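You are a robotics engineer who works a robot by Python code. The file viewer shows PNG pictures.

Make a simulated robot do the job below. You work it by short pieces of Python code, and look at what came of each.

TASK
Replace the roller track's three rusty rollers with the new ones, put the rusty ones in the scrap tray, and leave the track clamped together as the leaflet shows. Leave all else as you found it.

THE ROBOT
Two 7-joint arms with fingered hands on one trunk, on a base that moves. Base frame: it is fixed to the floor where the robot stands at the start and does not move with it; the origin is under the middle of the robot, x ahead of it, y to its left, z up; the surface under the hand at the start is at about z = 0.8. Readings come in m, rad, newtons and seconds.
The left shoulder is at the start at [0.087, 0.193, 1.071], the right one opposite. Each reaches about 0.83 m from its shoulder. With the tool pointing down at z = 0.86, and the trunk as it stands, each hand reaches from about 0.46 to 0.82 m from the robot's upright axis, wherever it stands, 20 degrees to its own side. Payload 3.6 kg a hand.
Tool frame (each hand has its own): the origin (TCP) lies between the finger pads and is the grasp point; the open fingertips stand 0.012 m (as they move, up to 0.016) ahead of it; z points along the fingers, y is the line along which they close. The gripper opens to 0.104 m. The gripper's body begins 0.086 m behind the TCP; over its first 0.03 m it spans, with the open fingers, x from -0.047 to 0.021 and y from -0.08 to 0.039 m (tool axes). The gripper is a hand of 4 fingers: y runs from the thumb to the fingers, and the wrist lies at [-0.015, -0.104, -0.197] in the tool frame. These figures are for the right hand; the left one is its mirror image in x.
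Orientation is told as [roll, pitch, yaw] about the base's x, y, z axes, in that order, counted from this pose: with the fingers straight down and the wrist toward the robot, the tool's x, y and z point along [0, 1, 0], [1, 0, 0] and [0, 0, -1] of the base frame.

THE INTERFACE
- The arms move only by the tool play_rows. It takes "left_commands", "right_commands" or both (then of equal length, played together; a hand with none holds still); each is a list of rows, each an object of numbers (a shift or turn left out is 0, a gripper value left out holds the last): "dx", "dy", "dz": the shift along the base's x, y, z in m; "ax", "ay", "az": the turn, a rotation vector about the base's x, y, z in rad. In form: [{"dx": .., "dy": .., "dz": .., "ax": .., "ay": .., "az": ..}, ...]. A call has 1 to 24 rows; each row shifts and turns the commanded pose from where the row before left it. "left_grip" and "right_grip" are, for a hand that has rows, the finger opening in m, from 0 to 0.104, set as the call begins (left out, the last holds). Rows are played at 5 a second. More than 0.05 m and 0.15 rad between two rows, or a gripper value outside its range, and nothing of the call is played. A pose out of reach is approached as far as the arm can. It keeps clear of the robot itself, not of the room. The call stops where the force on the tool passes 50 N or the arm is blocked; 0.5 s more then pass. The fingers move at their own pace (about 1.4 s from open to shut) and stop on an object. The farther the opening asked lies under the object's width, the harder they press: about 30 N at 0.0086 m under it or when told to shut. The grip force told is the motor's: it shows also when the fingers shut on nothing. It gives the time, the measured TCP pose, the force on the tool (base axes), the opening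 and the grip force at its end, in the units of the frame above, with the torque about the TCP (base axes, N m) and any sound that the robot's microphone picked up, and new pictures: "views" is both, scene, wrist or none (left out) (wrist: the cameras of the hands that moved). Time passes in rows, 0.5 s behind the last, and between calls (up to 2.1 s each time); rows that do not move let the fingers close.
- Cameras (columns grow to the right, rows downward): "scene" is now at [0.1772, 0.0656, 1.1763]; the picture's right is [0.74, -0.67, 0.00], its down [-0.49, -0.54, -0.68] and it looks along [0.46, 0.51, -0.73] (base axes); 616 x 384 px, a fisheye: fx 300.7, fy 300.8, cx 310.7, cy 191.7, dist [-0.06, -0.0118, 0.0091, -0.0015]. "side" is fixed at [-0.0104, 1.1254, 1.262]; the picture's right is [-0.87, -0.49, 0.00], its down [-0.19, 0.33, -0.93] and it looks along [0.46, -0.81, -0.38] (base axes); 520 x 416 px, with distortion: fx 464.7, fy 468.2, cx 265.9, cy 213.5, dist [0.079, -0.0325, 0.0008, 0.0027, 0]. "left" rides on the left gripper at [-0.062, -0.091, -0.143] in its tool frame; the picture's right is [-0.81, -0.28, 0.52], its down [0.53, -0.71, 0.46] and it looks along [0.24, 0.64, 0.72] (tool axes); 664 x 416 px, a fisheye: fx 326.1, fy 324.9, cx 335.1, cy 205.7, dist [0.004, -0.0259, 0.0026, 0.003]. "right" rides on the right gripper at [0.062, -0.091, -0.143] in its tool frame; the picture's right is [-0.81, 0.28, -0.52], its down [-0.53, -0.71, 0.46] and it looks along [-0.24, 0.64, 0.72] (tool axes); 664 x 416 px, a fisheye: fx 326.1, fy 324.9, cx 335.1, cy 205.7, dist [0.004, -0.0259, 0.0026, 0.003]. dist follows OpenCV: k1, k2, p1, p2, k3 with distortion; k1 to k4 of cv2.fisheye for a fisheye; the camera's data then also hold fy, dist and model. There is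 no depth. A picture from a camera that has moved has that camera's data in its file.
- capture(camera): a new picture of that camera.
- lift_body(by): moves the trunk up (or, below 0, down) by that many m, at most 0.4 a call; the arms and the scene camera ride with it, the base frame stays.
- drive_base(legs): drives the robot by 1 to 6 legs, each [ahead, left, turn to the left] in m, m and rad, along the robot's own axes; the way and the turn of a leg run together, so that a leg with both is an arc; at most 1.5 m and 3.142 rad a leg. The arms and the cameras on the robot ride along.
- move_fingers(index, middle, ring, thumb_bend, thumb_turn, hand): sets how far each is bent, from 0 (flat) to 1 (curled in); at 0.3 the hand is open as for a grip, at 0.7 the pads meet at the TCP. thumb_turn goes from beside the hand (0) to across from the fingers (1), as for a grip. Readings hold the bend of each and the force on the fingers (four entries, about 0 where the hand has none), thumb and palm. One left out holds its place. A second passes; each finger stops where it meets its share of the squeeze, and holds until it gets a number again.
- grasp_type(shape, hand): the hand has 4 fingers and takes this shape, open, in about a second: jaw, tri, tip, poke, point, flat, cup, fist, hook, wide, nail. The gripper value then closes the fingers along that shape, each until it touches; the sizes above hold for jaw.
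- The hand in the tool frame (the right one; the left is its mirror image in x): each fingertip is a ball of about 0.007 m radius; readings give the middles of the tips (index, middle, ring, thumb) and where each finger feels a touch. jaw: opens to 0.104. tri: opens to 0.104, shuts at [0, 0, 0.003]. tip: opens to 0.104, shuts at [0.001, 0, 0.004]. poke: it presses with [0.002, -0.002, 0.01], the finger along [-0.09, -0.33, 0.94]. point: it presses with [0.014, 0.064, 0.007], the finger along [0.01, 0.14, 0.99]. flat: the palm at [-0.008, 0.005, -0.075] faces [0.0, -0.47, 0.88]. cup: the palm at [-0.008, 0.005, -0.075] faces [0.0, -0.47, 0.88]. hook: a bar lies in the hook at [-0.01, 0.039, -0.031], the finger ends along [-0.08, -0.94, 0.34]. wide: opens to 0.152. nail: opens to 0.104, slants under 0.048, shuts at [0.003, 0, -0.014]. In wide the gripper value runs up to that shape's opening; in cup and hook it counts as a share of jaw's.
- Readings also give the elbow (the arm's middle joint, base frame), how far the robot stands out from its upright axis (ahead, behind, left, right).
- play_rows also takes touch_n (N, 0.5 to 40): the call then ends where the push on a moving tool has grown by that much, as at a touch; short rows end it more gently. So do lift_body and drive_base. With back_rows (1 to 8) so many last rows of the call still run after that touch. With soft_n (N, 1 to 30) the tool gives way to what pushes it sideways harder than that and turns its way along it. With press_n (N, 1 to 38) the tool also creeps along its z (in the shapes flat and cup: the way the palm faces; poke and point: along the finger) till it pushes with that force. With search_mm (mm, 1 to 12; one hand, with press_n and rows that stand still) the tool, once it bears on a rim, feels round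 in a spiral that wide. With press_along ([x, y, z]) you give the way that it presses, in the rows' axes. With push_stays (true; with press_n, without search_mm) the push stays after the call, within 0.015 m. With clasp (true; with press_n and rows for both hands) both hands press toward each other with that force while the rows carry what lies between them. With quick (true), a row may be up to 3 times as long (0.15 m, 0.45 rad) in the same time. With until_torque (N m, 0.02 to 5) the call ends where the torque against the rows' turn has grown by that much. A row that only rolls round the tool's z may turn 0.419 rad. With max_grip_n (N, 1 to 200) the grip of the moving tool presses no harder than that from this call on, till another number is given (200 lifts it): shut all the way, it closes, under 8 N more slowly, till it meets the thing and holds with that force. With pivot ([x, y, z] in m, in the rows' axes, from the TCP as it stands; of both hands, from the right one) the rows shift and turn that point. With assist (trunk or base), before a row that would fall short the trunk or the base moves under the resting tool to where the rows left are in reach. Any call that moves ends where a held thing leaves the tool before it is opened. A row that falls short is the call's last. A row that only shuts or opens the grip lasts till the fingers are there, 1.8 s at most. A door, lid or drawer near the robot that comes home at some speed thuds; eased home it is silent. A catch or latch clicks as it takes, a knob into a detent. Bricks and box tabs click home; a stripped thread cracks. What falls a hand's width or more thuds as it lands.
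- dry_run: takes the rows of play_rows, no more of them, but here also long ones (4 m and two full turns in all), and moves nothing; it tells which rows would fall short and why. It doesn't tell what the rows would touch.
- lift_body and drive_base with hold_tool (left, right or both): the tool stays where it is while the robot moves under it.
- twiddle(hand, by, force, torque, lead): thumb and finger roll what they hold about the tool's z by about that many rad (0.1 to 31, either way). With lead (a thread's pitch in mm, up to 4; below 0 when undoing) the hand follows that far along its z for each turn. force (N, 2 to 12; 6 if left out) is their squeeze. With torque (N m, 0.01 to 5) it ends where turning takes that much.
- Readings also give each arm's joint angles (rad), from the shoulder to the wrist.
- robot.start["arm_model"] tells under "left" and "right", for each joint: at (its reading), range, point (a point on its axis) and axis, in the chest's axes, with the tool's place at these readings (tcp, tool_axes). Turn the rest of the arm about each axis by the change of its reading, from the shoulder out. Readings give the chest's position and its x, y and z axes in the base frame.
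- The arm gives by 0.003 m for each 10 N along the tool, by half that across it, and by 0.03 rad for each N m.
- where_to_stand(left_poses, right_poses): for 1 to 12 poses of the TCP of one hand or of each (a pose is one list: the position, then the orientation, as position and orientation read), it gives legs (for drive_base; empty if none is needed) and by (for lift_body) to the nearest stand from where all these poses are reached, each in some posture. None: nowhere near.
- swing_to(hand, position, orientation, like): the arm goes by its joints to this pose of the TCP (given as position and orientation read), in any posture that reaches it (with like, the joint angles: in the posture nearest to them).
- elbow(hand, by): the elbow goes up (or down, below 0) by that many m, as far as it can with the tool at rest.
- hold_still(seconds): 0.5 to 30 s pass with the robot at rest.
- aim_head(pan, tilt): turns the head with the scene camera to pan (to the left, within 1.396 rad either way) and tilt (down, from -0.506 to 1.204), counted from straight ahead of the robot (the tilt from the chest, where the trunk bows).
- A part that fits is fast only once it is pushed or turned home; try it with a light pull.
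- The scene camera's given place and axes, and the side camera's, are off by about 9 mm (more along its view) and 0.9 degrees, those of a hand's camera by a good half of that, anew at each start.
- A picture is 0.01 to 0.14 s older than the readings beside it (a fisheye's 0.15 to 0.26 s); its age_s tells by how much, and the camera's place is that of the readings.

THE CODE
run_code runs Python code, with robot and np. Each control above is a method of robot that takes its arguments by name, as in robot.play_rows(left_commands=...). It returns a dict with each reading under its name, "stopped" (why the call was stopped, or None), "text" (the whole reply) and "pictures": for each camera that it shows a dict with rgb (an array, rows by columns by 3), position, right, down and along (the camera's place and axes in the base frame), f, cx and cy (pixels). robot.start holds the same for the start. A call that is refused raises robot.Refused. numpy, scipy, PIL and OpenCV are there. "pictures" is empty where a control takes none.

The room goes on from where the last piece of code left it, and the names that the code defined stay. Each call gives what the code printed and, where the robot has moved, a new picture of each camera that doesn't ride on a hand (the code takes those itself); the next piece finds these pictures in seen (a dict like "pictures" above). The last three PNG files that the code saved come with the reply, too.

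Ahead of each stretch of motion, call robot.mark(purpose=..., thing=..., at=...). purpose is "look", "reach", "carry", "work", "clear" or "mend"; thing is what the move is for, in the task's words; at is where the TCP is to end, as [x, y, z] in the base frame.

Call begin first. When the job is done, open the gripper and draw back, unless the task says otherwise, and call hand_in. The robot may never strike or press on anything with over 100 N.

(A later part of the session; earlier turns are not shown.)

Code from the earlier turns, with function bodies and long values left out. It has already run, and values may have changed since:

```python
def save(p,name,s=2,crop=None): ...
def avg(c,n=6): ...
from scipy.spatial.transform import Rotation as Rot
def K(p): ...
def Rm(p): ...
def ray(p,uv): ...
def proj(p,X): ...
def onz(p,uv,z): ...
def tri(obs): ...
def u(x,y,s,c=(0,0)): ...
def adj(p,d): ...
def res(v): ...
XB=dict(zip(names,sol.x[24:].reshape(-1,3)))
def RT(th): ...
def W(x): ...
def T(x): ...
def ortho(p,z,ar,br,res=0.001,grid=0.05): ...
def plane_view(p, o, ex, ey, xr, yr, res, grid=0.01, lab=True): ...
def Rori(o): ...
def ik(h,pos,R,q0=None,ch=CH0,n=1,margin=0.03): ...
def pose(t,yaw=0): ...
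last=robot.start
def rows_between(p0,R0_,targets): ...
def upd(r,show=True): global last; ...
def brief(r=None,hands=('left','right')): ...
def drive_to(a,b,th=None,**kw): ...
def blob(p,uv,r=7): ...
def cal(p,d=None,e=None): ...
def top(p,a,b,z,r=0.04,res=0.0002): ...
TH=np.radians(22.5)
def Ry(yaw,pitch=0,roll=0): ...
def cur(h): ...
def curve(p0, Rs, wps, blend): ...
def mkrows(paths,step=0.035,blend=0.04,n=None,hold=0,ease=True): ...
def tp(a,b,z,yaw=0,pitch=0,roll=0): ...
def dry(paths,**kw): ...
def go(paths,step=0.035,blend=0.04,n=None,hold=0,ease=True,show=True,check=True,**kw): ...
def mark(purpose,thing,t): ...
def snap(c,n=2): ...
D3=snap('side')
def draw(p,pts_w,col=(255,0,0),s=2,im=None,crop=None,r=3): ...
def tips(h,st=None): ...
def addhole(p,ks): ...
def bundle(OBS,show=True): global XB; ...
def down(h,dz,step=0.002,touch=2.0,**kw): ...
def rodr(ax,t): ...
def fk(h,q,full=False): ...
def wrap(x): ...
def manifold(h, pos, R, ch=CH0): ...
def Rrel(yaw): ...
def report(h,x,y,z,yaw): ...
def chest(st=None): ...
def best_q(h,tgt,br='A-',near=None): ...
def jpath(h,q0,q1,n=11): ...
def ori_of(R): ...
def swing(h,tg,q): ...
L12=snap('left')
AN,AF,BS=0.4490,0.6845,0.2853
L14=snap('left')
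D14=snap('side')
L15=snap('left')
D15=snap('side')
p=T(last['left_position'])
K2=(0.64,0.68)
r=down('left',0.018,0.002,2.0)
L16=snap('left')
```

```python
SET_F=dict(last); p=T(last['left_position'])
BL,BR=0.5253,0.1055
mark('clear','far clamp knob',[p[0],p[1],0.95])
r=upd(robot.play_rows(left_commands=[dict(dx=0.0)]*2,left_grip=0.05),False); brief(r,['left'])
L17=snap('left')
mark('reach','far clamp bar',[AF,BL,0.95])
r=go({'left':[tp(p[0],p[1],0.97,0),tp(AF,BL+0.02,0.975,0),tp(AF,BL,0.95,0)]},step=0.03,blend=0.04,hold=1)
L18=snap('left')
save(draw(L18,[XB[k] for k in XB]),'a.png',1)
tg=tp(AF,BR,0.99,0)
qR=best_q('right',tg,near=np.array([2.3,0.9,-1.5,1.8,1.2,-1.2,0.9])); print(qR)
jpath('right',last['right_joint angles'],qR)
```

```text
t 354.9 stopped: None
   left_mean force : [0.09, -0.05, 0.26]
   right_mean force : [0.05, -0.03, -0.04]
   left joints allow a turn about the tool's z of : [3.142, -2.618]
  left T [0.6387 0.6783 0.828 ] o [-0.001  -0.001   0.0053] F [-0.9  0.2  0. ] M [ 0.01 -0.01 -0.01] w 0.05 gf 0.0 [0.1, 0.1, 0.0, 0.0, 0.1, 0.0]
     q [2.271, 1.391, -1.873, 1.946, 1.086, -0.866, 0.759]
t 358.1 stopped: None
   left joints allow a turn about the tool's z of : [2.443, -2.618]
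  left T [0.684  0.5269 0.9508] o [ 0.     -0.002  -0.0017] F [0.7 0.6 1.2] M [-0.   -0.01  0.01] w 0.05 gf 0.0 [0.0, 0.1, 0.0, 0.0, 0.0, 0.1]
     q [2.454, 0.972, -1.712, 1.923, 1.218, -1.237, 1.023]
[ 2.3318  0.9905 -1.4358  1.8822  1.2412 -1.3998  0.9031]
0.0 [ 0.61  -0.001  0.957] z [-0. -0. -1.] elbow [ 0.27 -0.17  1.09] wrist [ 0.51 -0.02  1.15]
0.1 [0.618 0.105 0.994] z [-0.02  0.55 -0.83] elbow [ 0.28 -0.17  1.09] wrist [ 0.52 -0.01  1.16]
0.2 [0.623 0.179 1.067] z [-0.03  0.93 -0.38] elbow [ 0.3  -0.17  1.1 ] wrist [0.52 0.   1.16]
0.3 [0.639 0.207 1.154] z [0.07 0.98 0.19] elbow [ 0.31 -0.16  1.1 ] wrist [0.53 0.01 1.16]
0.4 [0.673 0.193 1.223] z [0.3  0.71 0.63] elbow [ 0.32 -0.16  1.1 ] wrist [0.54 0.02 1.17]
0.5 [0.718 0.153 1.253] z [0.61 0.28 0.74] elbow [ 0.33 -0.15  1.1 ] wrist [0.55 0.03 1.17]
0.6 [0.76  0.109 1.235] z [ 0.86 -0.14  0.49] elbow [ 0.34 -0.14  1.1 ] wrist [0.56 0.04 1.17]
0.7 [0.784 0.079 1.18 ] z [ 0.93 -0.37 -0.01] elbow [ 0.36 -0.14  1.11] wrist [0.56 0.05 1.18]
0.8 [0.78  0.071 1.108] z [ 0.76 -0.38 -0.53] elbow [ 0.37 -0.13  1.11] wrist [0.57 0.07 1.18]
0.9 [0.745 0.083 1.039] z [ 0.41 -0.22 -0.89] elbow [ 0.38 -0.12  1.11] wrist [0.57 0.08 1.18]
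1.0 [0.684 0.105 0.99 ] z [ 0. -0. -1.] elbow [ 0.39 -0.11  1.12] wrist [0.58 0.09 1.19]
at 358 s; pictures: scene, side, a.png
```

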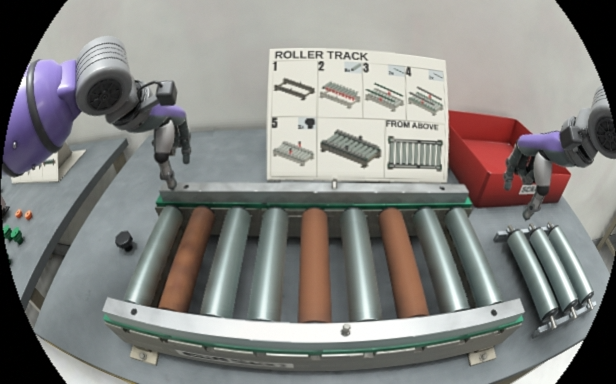

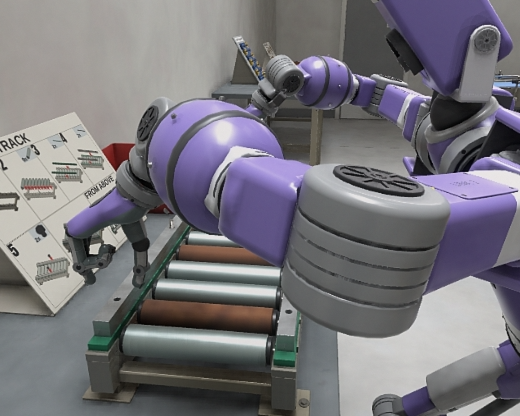

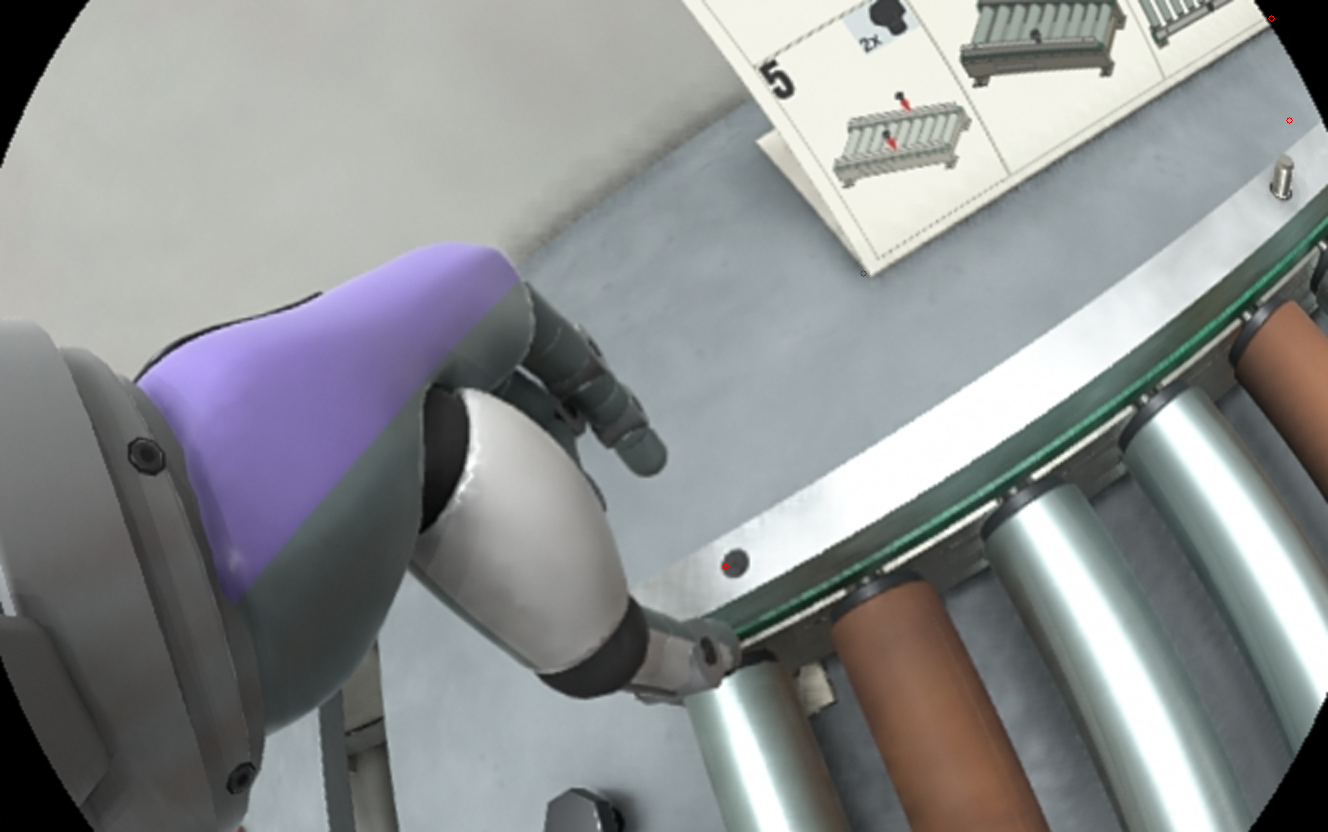

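```python
S18=snap('scene');R18=snap('right');L18=snap('left')
for p,ks in [(S18,['near hole R','near hole L','far hole L','far hole R']),(R18,['far hole R']),(L18,['far hole L'])]:
    for k in ks:
        uv0=proj(cal(p),XB[k]); uv=blob(p,uv0,r=12 if p['cam']!='scene' else 7); print(p['cam'],k,(uv-uv0).round(1),T(onz(cal(p),uv,XB[k][2]))-T(XB[k]))
for p in [L12,L17,L18,L16]:
    st=p['state']; R=Rori(st['left_orientation']); print(R.T@(p['position']-np.array(st['left_position'])),Rot.from_matrix(Rm(p)@R).as_rotvec())
save(draw(R18,[XB[k] for k in XB]),'a.png',1);save(draw(S18,[XB[k] for k in XB],s=2.5),'b.png',1)
```

```text
scene near hole R [-0.  -0.3] [ 0.0004 -0.0001  0.    ]
scene near hole L [-0.2 -0.6] [0.0008 0.0005 0.    ]
scene far hole L [-0.1 -0.7] [0.0019 0.0008 0.    ]
scene far hole R [-0.  -0.2] [ 0.0005 -0.0001  0.    ]
right far hole R [-0.5  1.3] [-0.0013 -0.0004  0.    ]
left far hole L [ 5.4 -1. ] [-0.0012 -0.0035  0.    ]
[-0.0605 -0.0918 -0.1447] [0.5832 0.845  2.4871]
[-0.0612 -0.0914 -0.1444] [0.5809 0.8413 2.488 ]
[-0.0616 -0.0901 -0.142 ] [0.5805 0.8414 2.4864]
[-0.0612 -0.0914 -0.1444] [0.5809 0.8414 2.4881]
at 358 s; pictures: a.png, b.png
```

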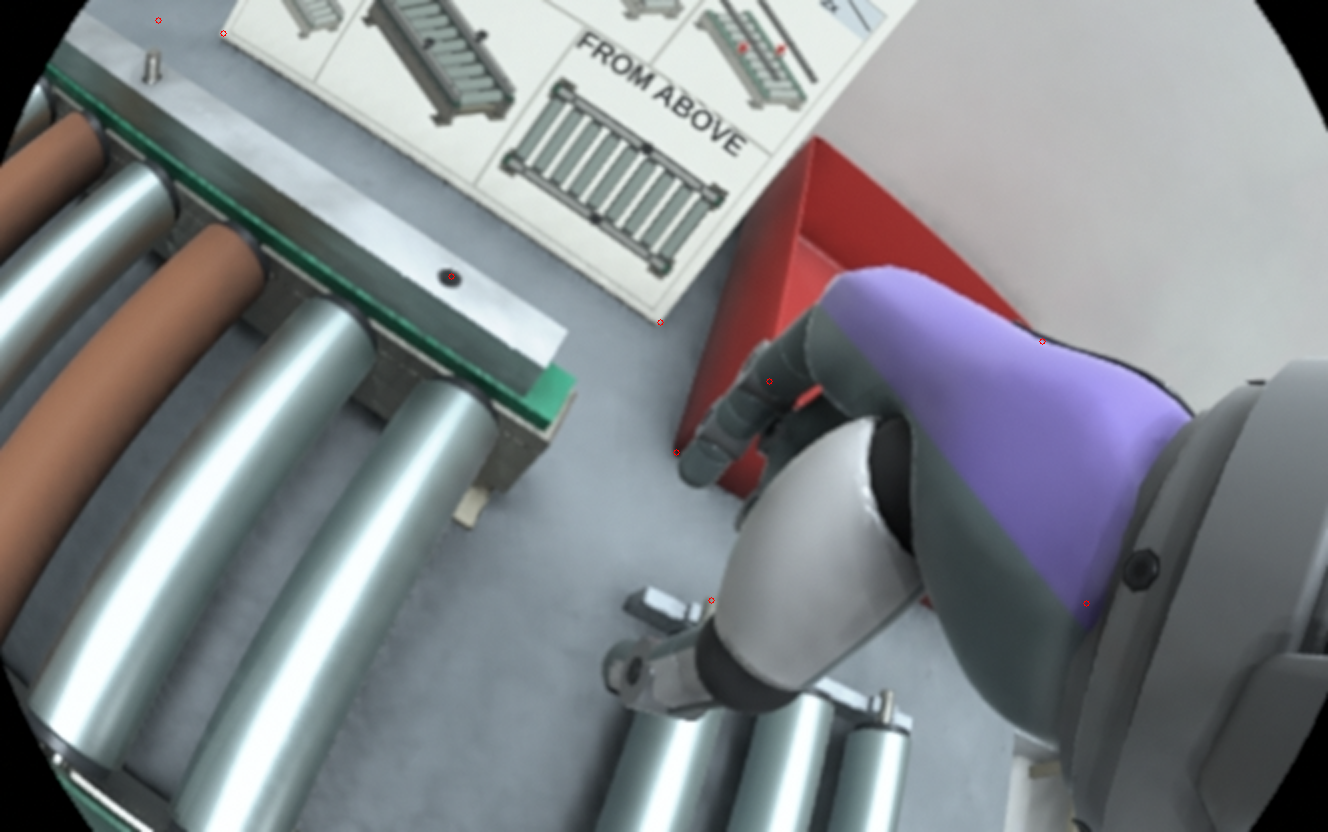

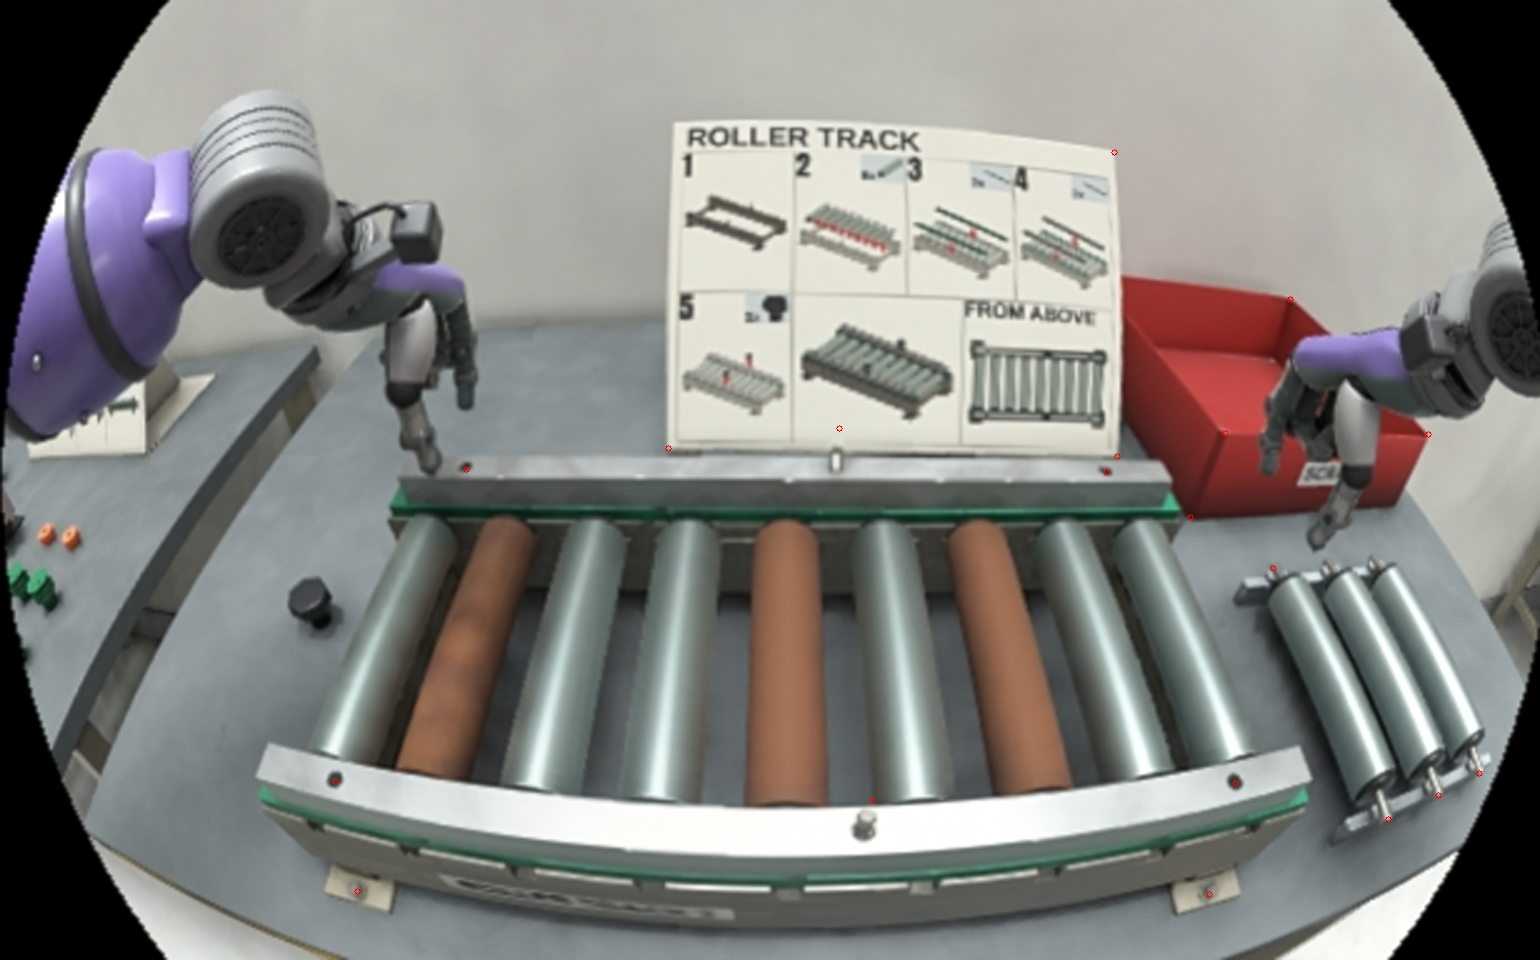

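```python
# keep a filtered estimate of each commanded pose, as single readings carry about 0.7 mm of noise
CMD={}
def reset(h): CMD[h]=[np.array(last[h+'_position']),Rori(last[h+'_orientation']),np.ones(3),1.0]
for h in ['left','right']: reset(h)
def cur(h): return CMD[h][0].copy(),CMD[h][1].copy()
def fuse(r,h):
    c=CMD[h]; m=np.array(r[h+'_position']); inn=m-c[0]
    rv=Rot.from_matrix(Rori(r[h+'_orientation'])@c[1].T).as_rotvec()
    F=np.array(r.get(h+'_mean force',r[h+'_force']))
    if np.linalg.norm(F[:2])<2.5 and not r.get(h+'_touch'):
        c[2]=c[2]+0.05; k=c[2]/(c[2]+1); c[0]=c[0]+k*inn; c[2]=c[2]*(1-k)
        c[3]+=0.05; k=c[3]/(c[3]+1); c[1]=Rot.from_rotvec(k*rv).as_matrix()@c[1]; c[3]*=1-k
    return inn,rv
def play(show=True,**kw):
    r=robot.play_rows(**kw); upd(r,False); hs=[h for h in ['left','right'] if h+'_commands' in kw]
    for h in hs:
        c=CMD[h]; rows=kw[h+'_commands']; free=any(k in kw for k in('soft_n','press_n','search_mm'))
        D_=np.array([[x.get(k,0) for k in('dx','dy','dz')] for x in rows])
        if free or (r['stopped'] and any(abs(x.get(k,0))>1e-3 for x in rows for k in('ax','ay','az'))): reset(h); continue
        if r['stopped']:
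            pl=np.vstack([c[0],c[0]+np.cumsum(D_,0)]); dense=np.vstack([np.linspace(pl[i],pl[i+1],50) for i in range(len(D_))])
            c[0]=dense[np.linalg.norm(dense-r[h+'_position'],axis=1).argmin()]
        else:
            c[0]=c[0]+D_.sum(0)
            for x in rows: c[1]=Rot.from_rotvec([x.get(k,0) for k in('ax','ay','az')]).as_matrix()@c[1]
        inn,rv=fuse(r,h)
        if show: print(' ',h,'cmd',T(c[0]),'meas-cmd mm',(T(inn)*1000).round(1),'rot',T(rv).round(3))
    if show: brief(r,hs)
    return r
def brief(r=None,hands=('left','right')):
    r=r or last
    print('t',r.get('clock'),'stopped:',r.get('stopped'))
    known=set(robot.start.keys())
    for k,v in r.items():
        if k not in known and 'joints allow' not in k and not k.startswith('stopped') and 'mean force' not in k: print('  ',k,':',v)
    for h in hands:
        if h+'_position' in r:
            o=np.array(r[h+'_orientation'])-[0,0,TH]
            print(' ',h,'T',T(r[h+'_position']),'o',o.round(3),'F',T(r.get(h+'_mean force',r[h+'_force'])).round(1),'M',T(r[h+'_wrist_torque']).round(2),'w',r[h+'_gripper_width'],'gf',r[h+'_grip_force'],r[h+'_finger forces'],'q',np.round(r[h+'_joint angles'],2).tolist())
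def go(paths,step=0.035,blend=0.04,n=None,hold=0,ease=True,show=True,check=True,**kw):
    rows=mkrows(paths,step,blend,n,hold,ease)
    if check:
        t=robot.dry_run(**rows)['text']
        if 'would fall short' in t: raise RuntimeError(t)
    return play(show,**rows,**kw)
def down(h,dz,step=0.002,touch=2.0,**kw):
    n=int(np.ceil(abs(dz)/step-1e-6)); hs=[h] if isinstance(h,str) else h
    return play(**{x+'_commands':[dict(dz=float(-dz/n))]*n for x in hs},touch_n=touch,**kw)
mark('reach','far clamp bar',[AF,BR,0.95])
r=go({'right':[tp(AF-0.01,BR-0.02,0.965,0),tp(AF,BR,0.95,0)]},step=0.03,hold=2,right_grip=0.044)
fuse(r,'left')
R19=snap('right');L19=snap('left')
for p,k in [(R19,'far hole R'),(L19,'far hole L')]:
    uv0=proj(cal(p),XB[k]); uv=blob(p,uv0,r=14); print(p['cam'],k,(uv-uv0).round(1),T(onz(cal(p),uv,XB[k][2]))-T(XB[k]))
save(draw(R19,[XB[k] for k in XB]),'a.png',1);save(draw(L19,[XB[k] for k in XB]),'b.png',1)
```

```text
right cmd [0.6839 0.1065 0.9498] meas-cmd mm [-1.2  1.9 -0.3] rot [-0.002  0.006  0.002]
t 360.0 stopped: None
  right T [0.6833 0.1074 0.9497] o [-0.002  0.006  0.002] F [-0.4 -0.  -0.4] M [0.02 0.   0.  ] w 0.0435 gf 0.0 [0.0, 0.1, 0.0, 0.0, 0.0, 0.0] q [2.21, 1.0, -1.44, 1.92, -1.99, 1.34, -2.2]
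right far hole R [ 0.  -0.8] [0.0005 0.0002 0.    ]
left far hole L [ 3.6 -1.2] [-0.0005 -0.0025  0.    ]
at 360 s; pictures: scene, side, a.png, b.png
```

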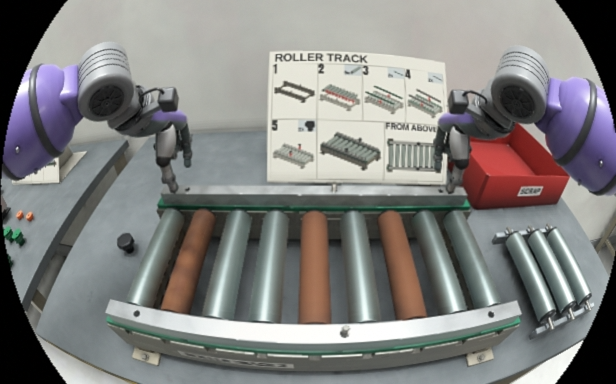

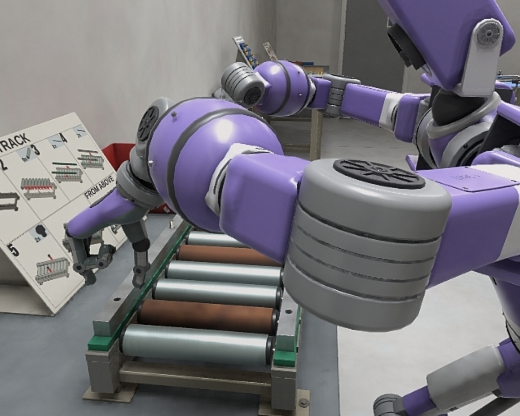

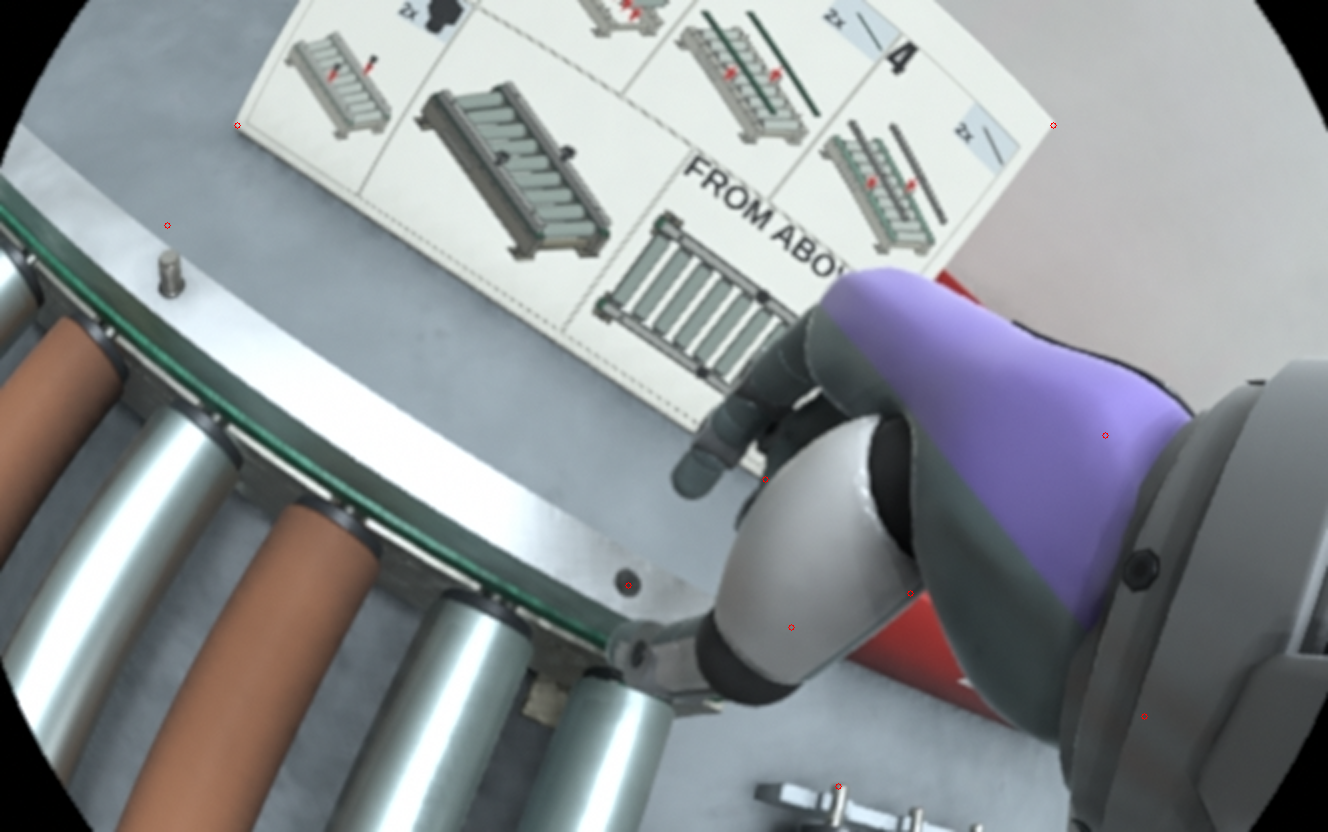

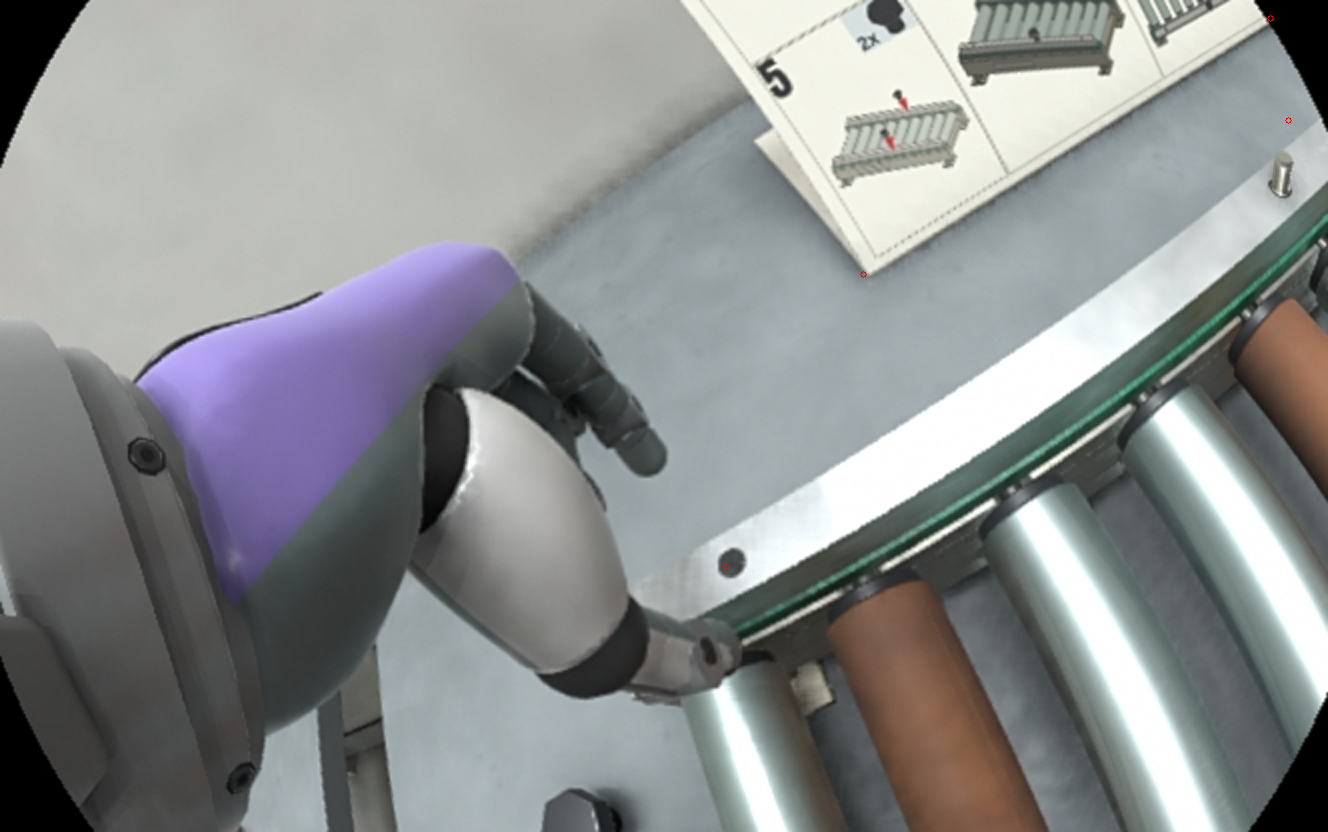

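```python
import inspect
def closeup(p,s=5,crop=None,pts_=None):
    crop=crop or ((240,190,400,360) if p['cam']=='right' else (280,180,440,350))
    return draw(p,pts_ if pts_ is not None else [[0,0,0]],s=s,crop=crop)
def both_snap(name='a.png',pts_=None,prev=None):
    l,r_=snap('left'),snap('right'); im=np.hstack([closeup(l,pts_=pts_),closeup(r_,pts_=pts_)])
    if prev: im=np.vstack([np.hstack([closeup(prev[0]),closeup(prev[1])]),im])
    save(im,name,1); return l,r_
def two(a,z,dl=(0,0,0),dr=(0,0,0)): return tp(a+dl[0],BL+dl[1],z+dl[2]),tp(a+dr[0],BR+dr[1],z+dr[2])
def go2(wps,**kw):
    w=[two(*x) for x in wps]; return go({'left':[x[0] for x in w],'right':[x[1] for x in w]},**kw)
def still(n=2,hs=('left','right'),**kw): return play(**{h+'_commands':[dict(dx=0.0)]*n for h in hs},**kw)
mark('reach','far clamp bar',[AF,BR,0.908])
r=go2([(AF,0.908)],step=0.015,hold=1,left_grip=0.044)
FB0=both_snap('a.png',[XB['far hole L'],XB['far hole R']])
r=still(2,left_grip=0.0,right_grip=0.0,max_grip_n=22)
print(r['left_fingertips'],r['right_fingertips'])
FB1=both_snap('b.png',[XB['far hole L'],XB['far hole R']])
```

```text
left cmd [0.6848 0.5252 0.9079] meas-cmd mm [ 0.8 -0.4 -0.3] rot [-0.    -0.002 -0.002]
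  right cmd [0.6846 0.1052 0.9079] meas-cmd mm [ 0.2 -0.8 -0.4] rot [ 0.    -0.004  0.001]
t 361.5 stopped: None
  left T [0.6853 0.5249 0.9077] o [ 0.    -0.002 -0.002] F [ 0.3 -0.  -0.2] M [0.03 0.01 0.02] w 0.0447 gf 0.0 [0.0, 0.0, 0.0, 0.1, 0.1, 0.1] q [2.35, 0.97, -1.74, 1.94, 1.1, -1.17, 1.09]
  right T [0.6847 0.1047 0.9076] o [ 0.    -0.004  0.001] F [-0.1  0.2  0.9] M [-0.02  0.03 -0.03] w 0.0435 gf 0.1 [0.0, 0.0, 0.0, 0.0, 0.0, 0.1] q [2.13, 1.02, -1.47, 1.94, -2.09, 1.26, -2.16]
  left cmd [0.6848 0.5252 0.9079] meas-cmd mm [ 0.1 -0.3 -0.3] rot [-0.003 -0.     0.001]
  right cmd [0.6846 0.1052 0.9079] meas-cmd mm [ 0.2 -0.4 -0.5] rot [ 0.    -0.003  0.001]
t 363.8 stopped: None
   left_touch : [[-0.0016, 0.0118, 0.0042], None, None, [-0.0008, -0.0105, 0.0034]]
   right_touch : [[-0.0003, 0.011, 0.0044], None, None, [-0.0001, -0.0112, 0.0039]]
  left T [0.6849 0.5249 0.9076] o [-0.003 -0.001  0.   ] F [-0.3  0.2  0.3] M [ 0.01 -0.    0.06] w 0.0167 gf 21.8 [20.0, 0.0, 0.0, 0.1, 20.4, 0.1] q [2.35, 0.97, -1.74, 1.94, 1.1, -1.17, 1.09]
  right T [0.6847 0.1048 0.9074] o [ 0.    -0.004  0.001] F [-0.1 -0.3  0. ] M [-0.02 -0.01  0.02] w 0.015 gf 21.7 [21.1, 0.0, 0.0, 0.0, 21.6, 0.1] q [2.13, 1.02, -1.47, 1.94, -2.09, 1.26, -2.16]
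[[-0.0007, 0.0149, 0.0042], [0.0085, -0.0024, -0.0538], [0.0253, -0.0061, -0.0619], [-0.001, -0.0157, 0.0033]] [[-0.0006, 0.014, 0.0042], [-0.0093, -0.0029, -0.0555], [-0.0252, -0.0058, -0.0648], [-0.0001, -0.0158, 0.003]]
at 364 s; pictures: scene, side, a.png, b.png
```

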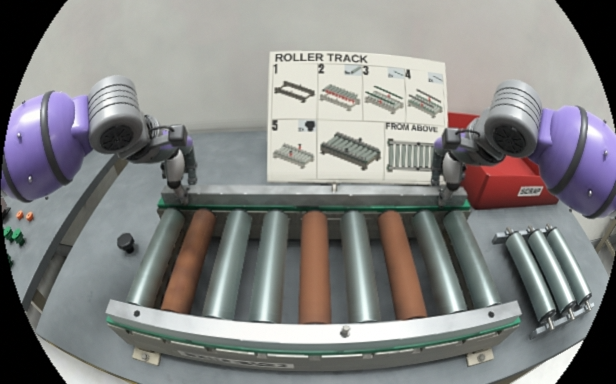

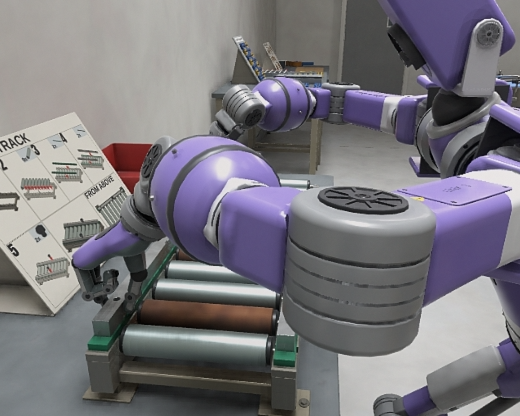

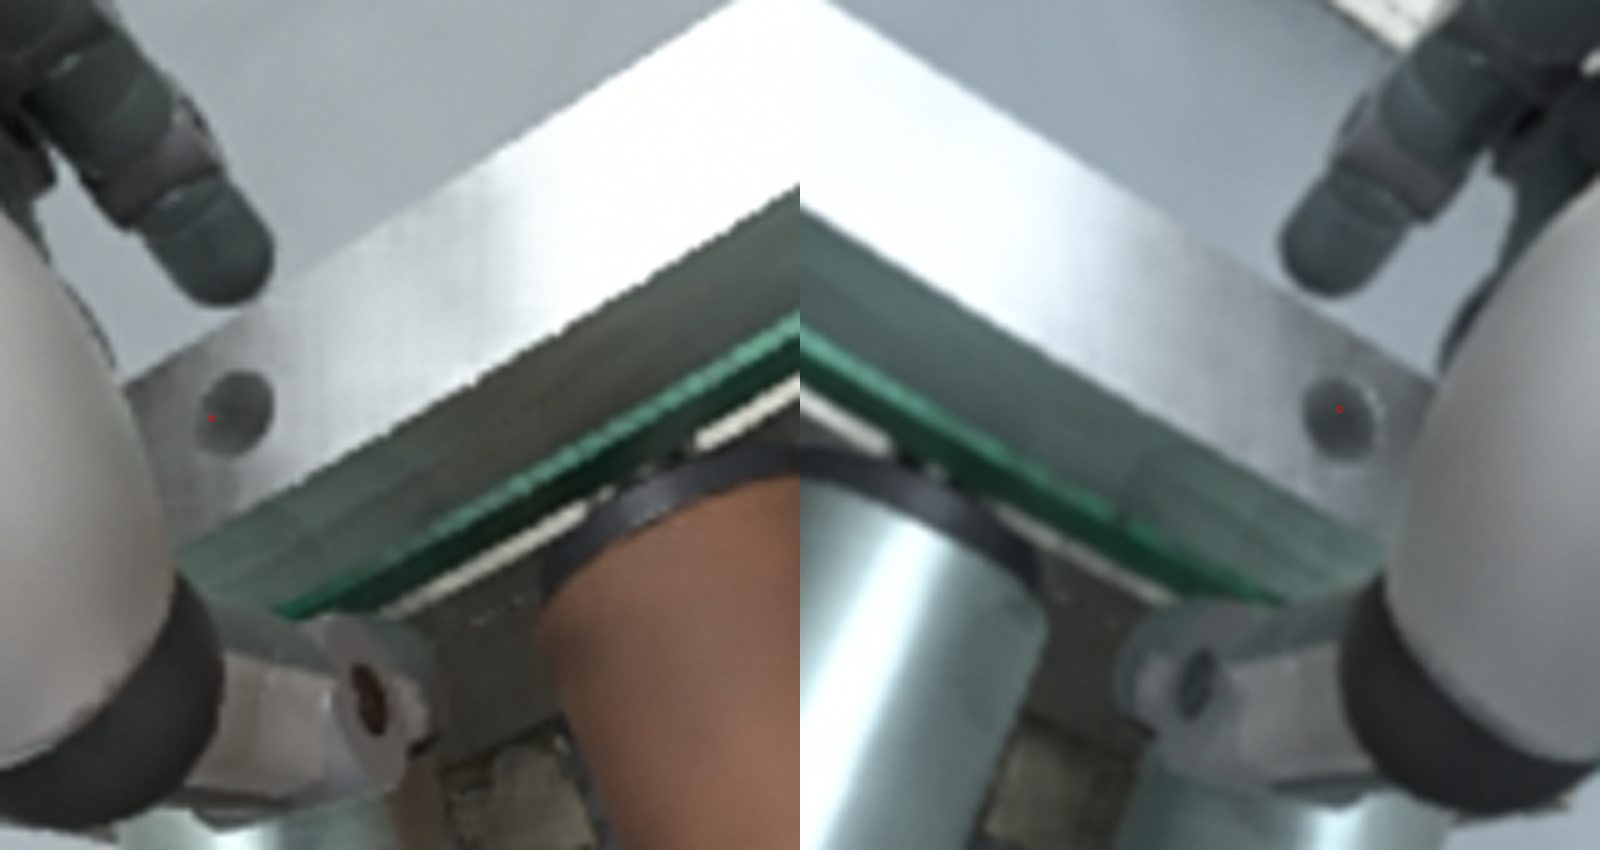

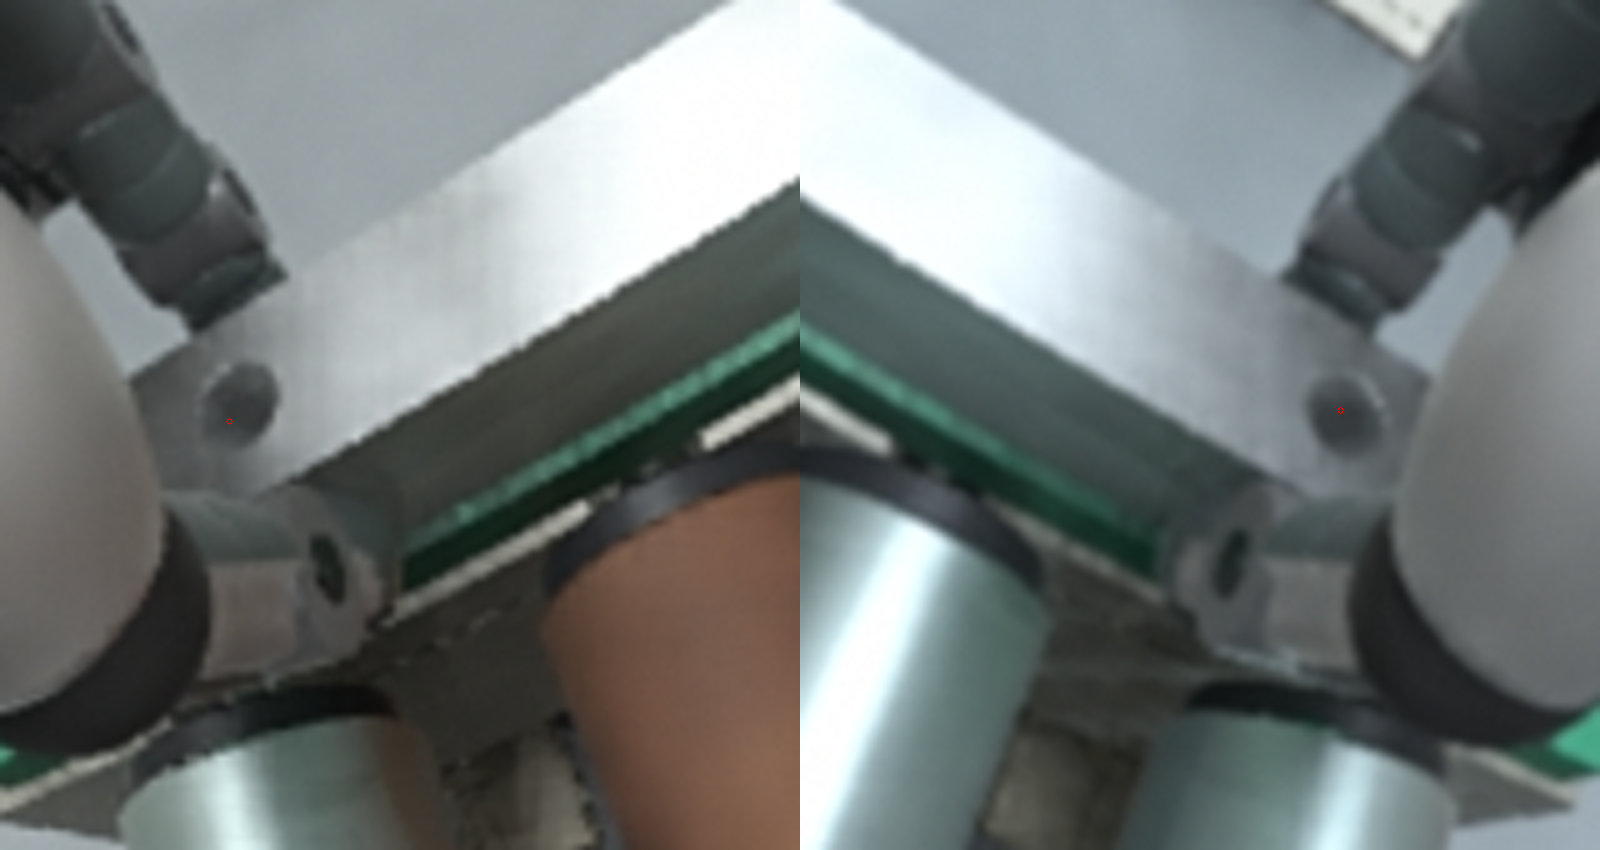

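```python
GR={}
def rec(name): GR[name]={h:(T(CMD[h][0]),CMD[h][1].copy()) for h in ['left','right']}
rec('far bar pick')
AS=0.775
mark('carry','far clamp bar',[AS,BR,0.818])
dz=[0.002,0.004,0.005,0.005,0.005,0.005,0.005,0.005,0.005,0.005,0.005,0.005]
r=play(left_commands=[dict(dz=x) for x in dz],right_commands=[dict(dz=x) for x in dz],touch_n=14)
print(r['left_fingertips'],r['right_fingertips'])
FB2=both_snap('a.png',[XB['far hole L'],XB['far hole R']])
S20=snap('scene'); save(S20,'b.png',2.5); save(FB2[1],'c.png',2)
```

```text
left cmd [0.6848 0.5252 0.9639] meas-cmd mm [ 1.1 -0.4  1.3] rot [-0.002 -0.002 -0.   ]
  right cmd [0.6846 0.1052 0.9639] meas-cmd mm [ 0.8 -0.7 -0.3] rot [ 0.    -0.003  0.001]
t 366.7 stopped: None
   left_touch : [[-0.0018, 0.0108, 0.0038], None, None, [-0.0018, -0.0118, 0.0029]]
   right_touch : [[-0.0001, 0.0107, 0.0037], None, None, [0.0001, -0.0108, 0.0034]]
  left T [0.6859 0.5248 0.9652] o [-0.002 -0.003 -0.001] F [-0.3  1.7 -2.5] M [ 0.01 -0.03  0.09] w 0.0165 gf 21.9 [19.4, 0.0, 0.0, 0.1, 19.5, 0.0] q [2.42, 0.96, -1.68, 1.91, 1.22, -1.25, 1.01]
  right T [0.6854 0.1046 0.9636] o [ 0.    -0.004  0.001] F [ 0.1 -1.7 -2.7] M [-0.04 -0.01  0.03] w 0.015 gf 22.3 [21.2, 0.0, 0.0, 0.0, 21.3, 0.0] q [2.21, 1.0, -1.41, 1.91, -1.99, 1.35, -2.22]
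[[-0.0007, 0.0149, 0.0042], [0.0085, -0.0024, -0.0581], [0.025, -0.0041, -0.0662], [-0.001, -0.0157, 0.0033]] [[-0.0006, 0.014, 0.0042], [-0.0085, -0.0038, -0.0582], [-0.0246, -0.0035, -0.0663], [-0.0002, -0.0165, 0.0012]]
at 367 s; pictures: scene, side, a.png, b.png, c.png
```

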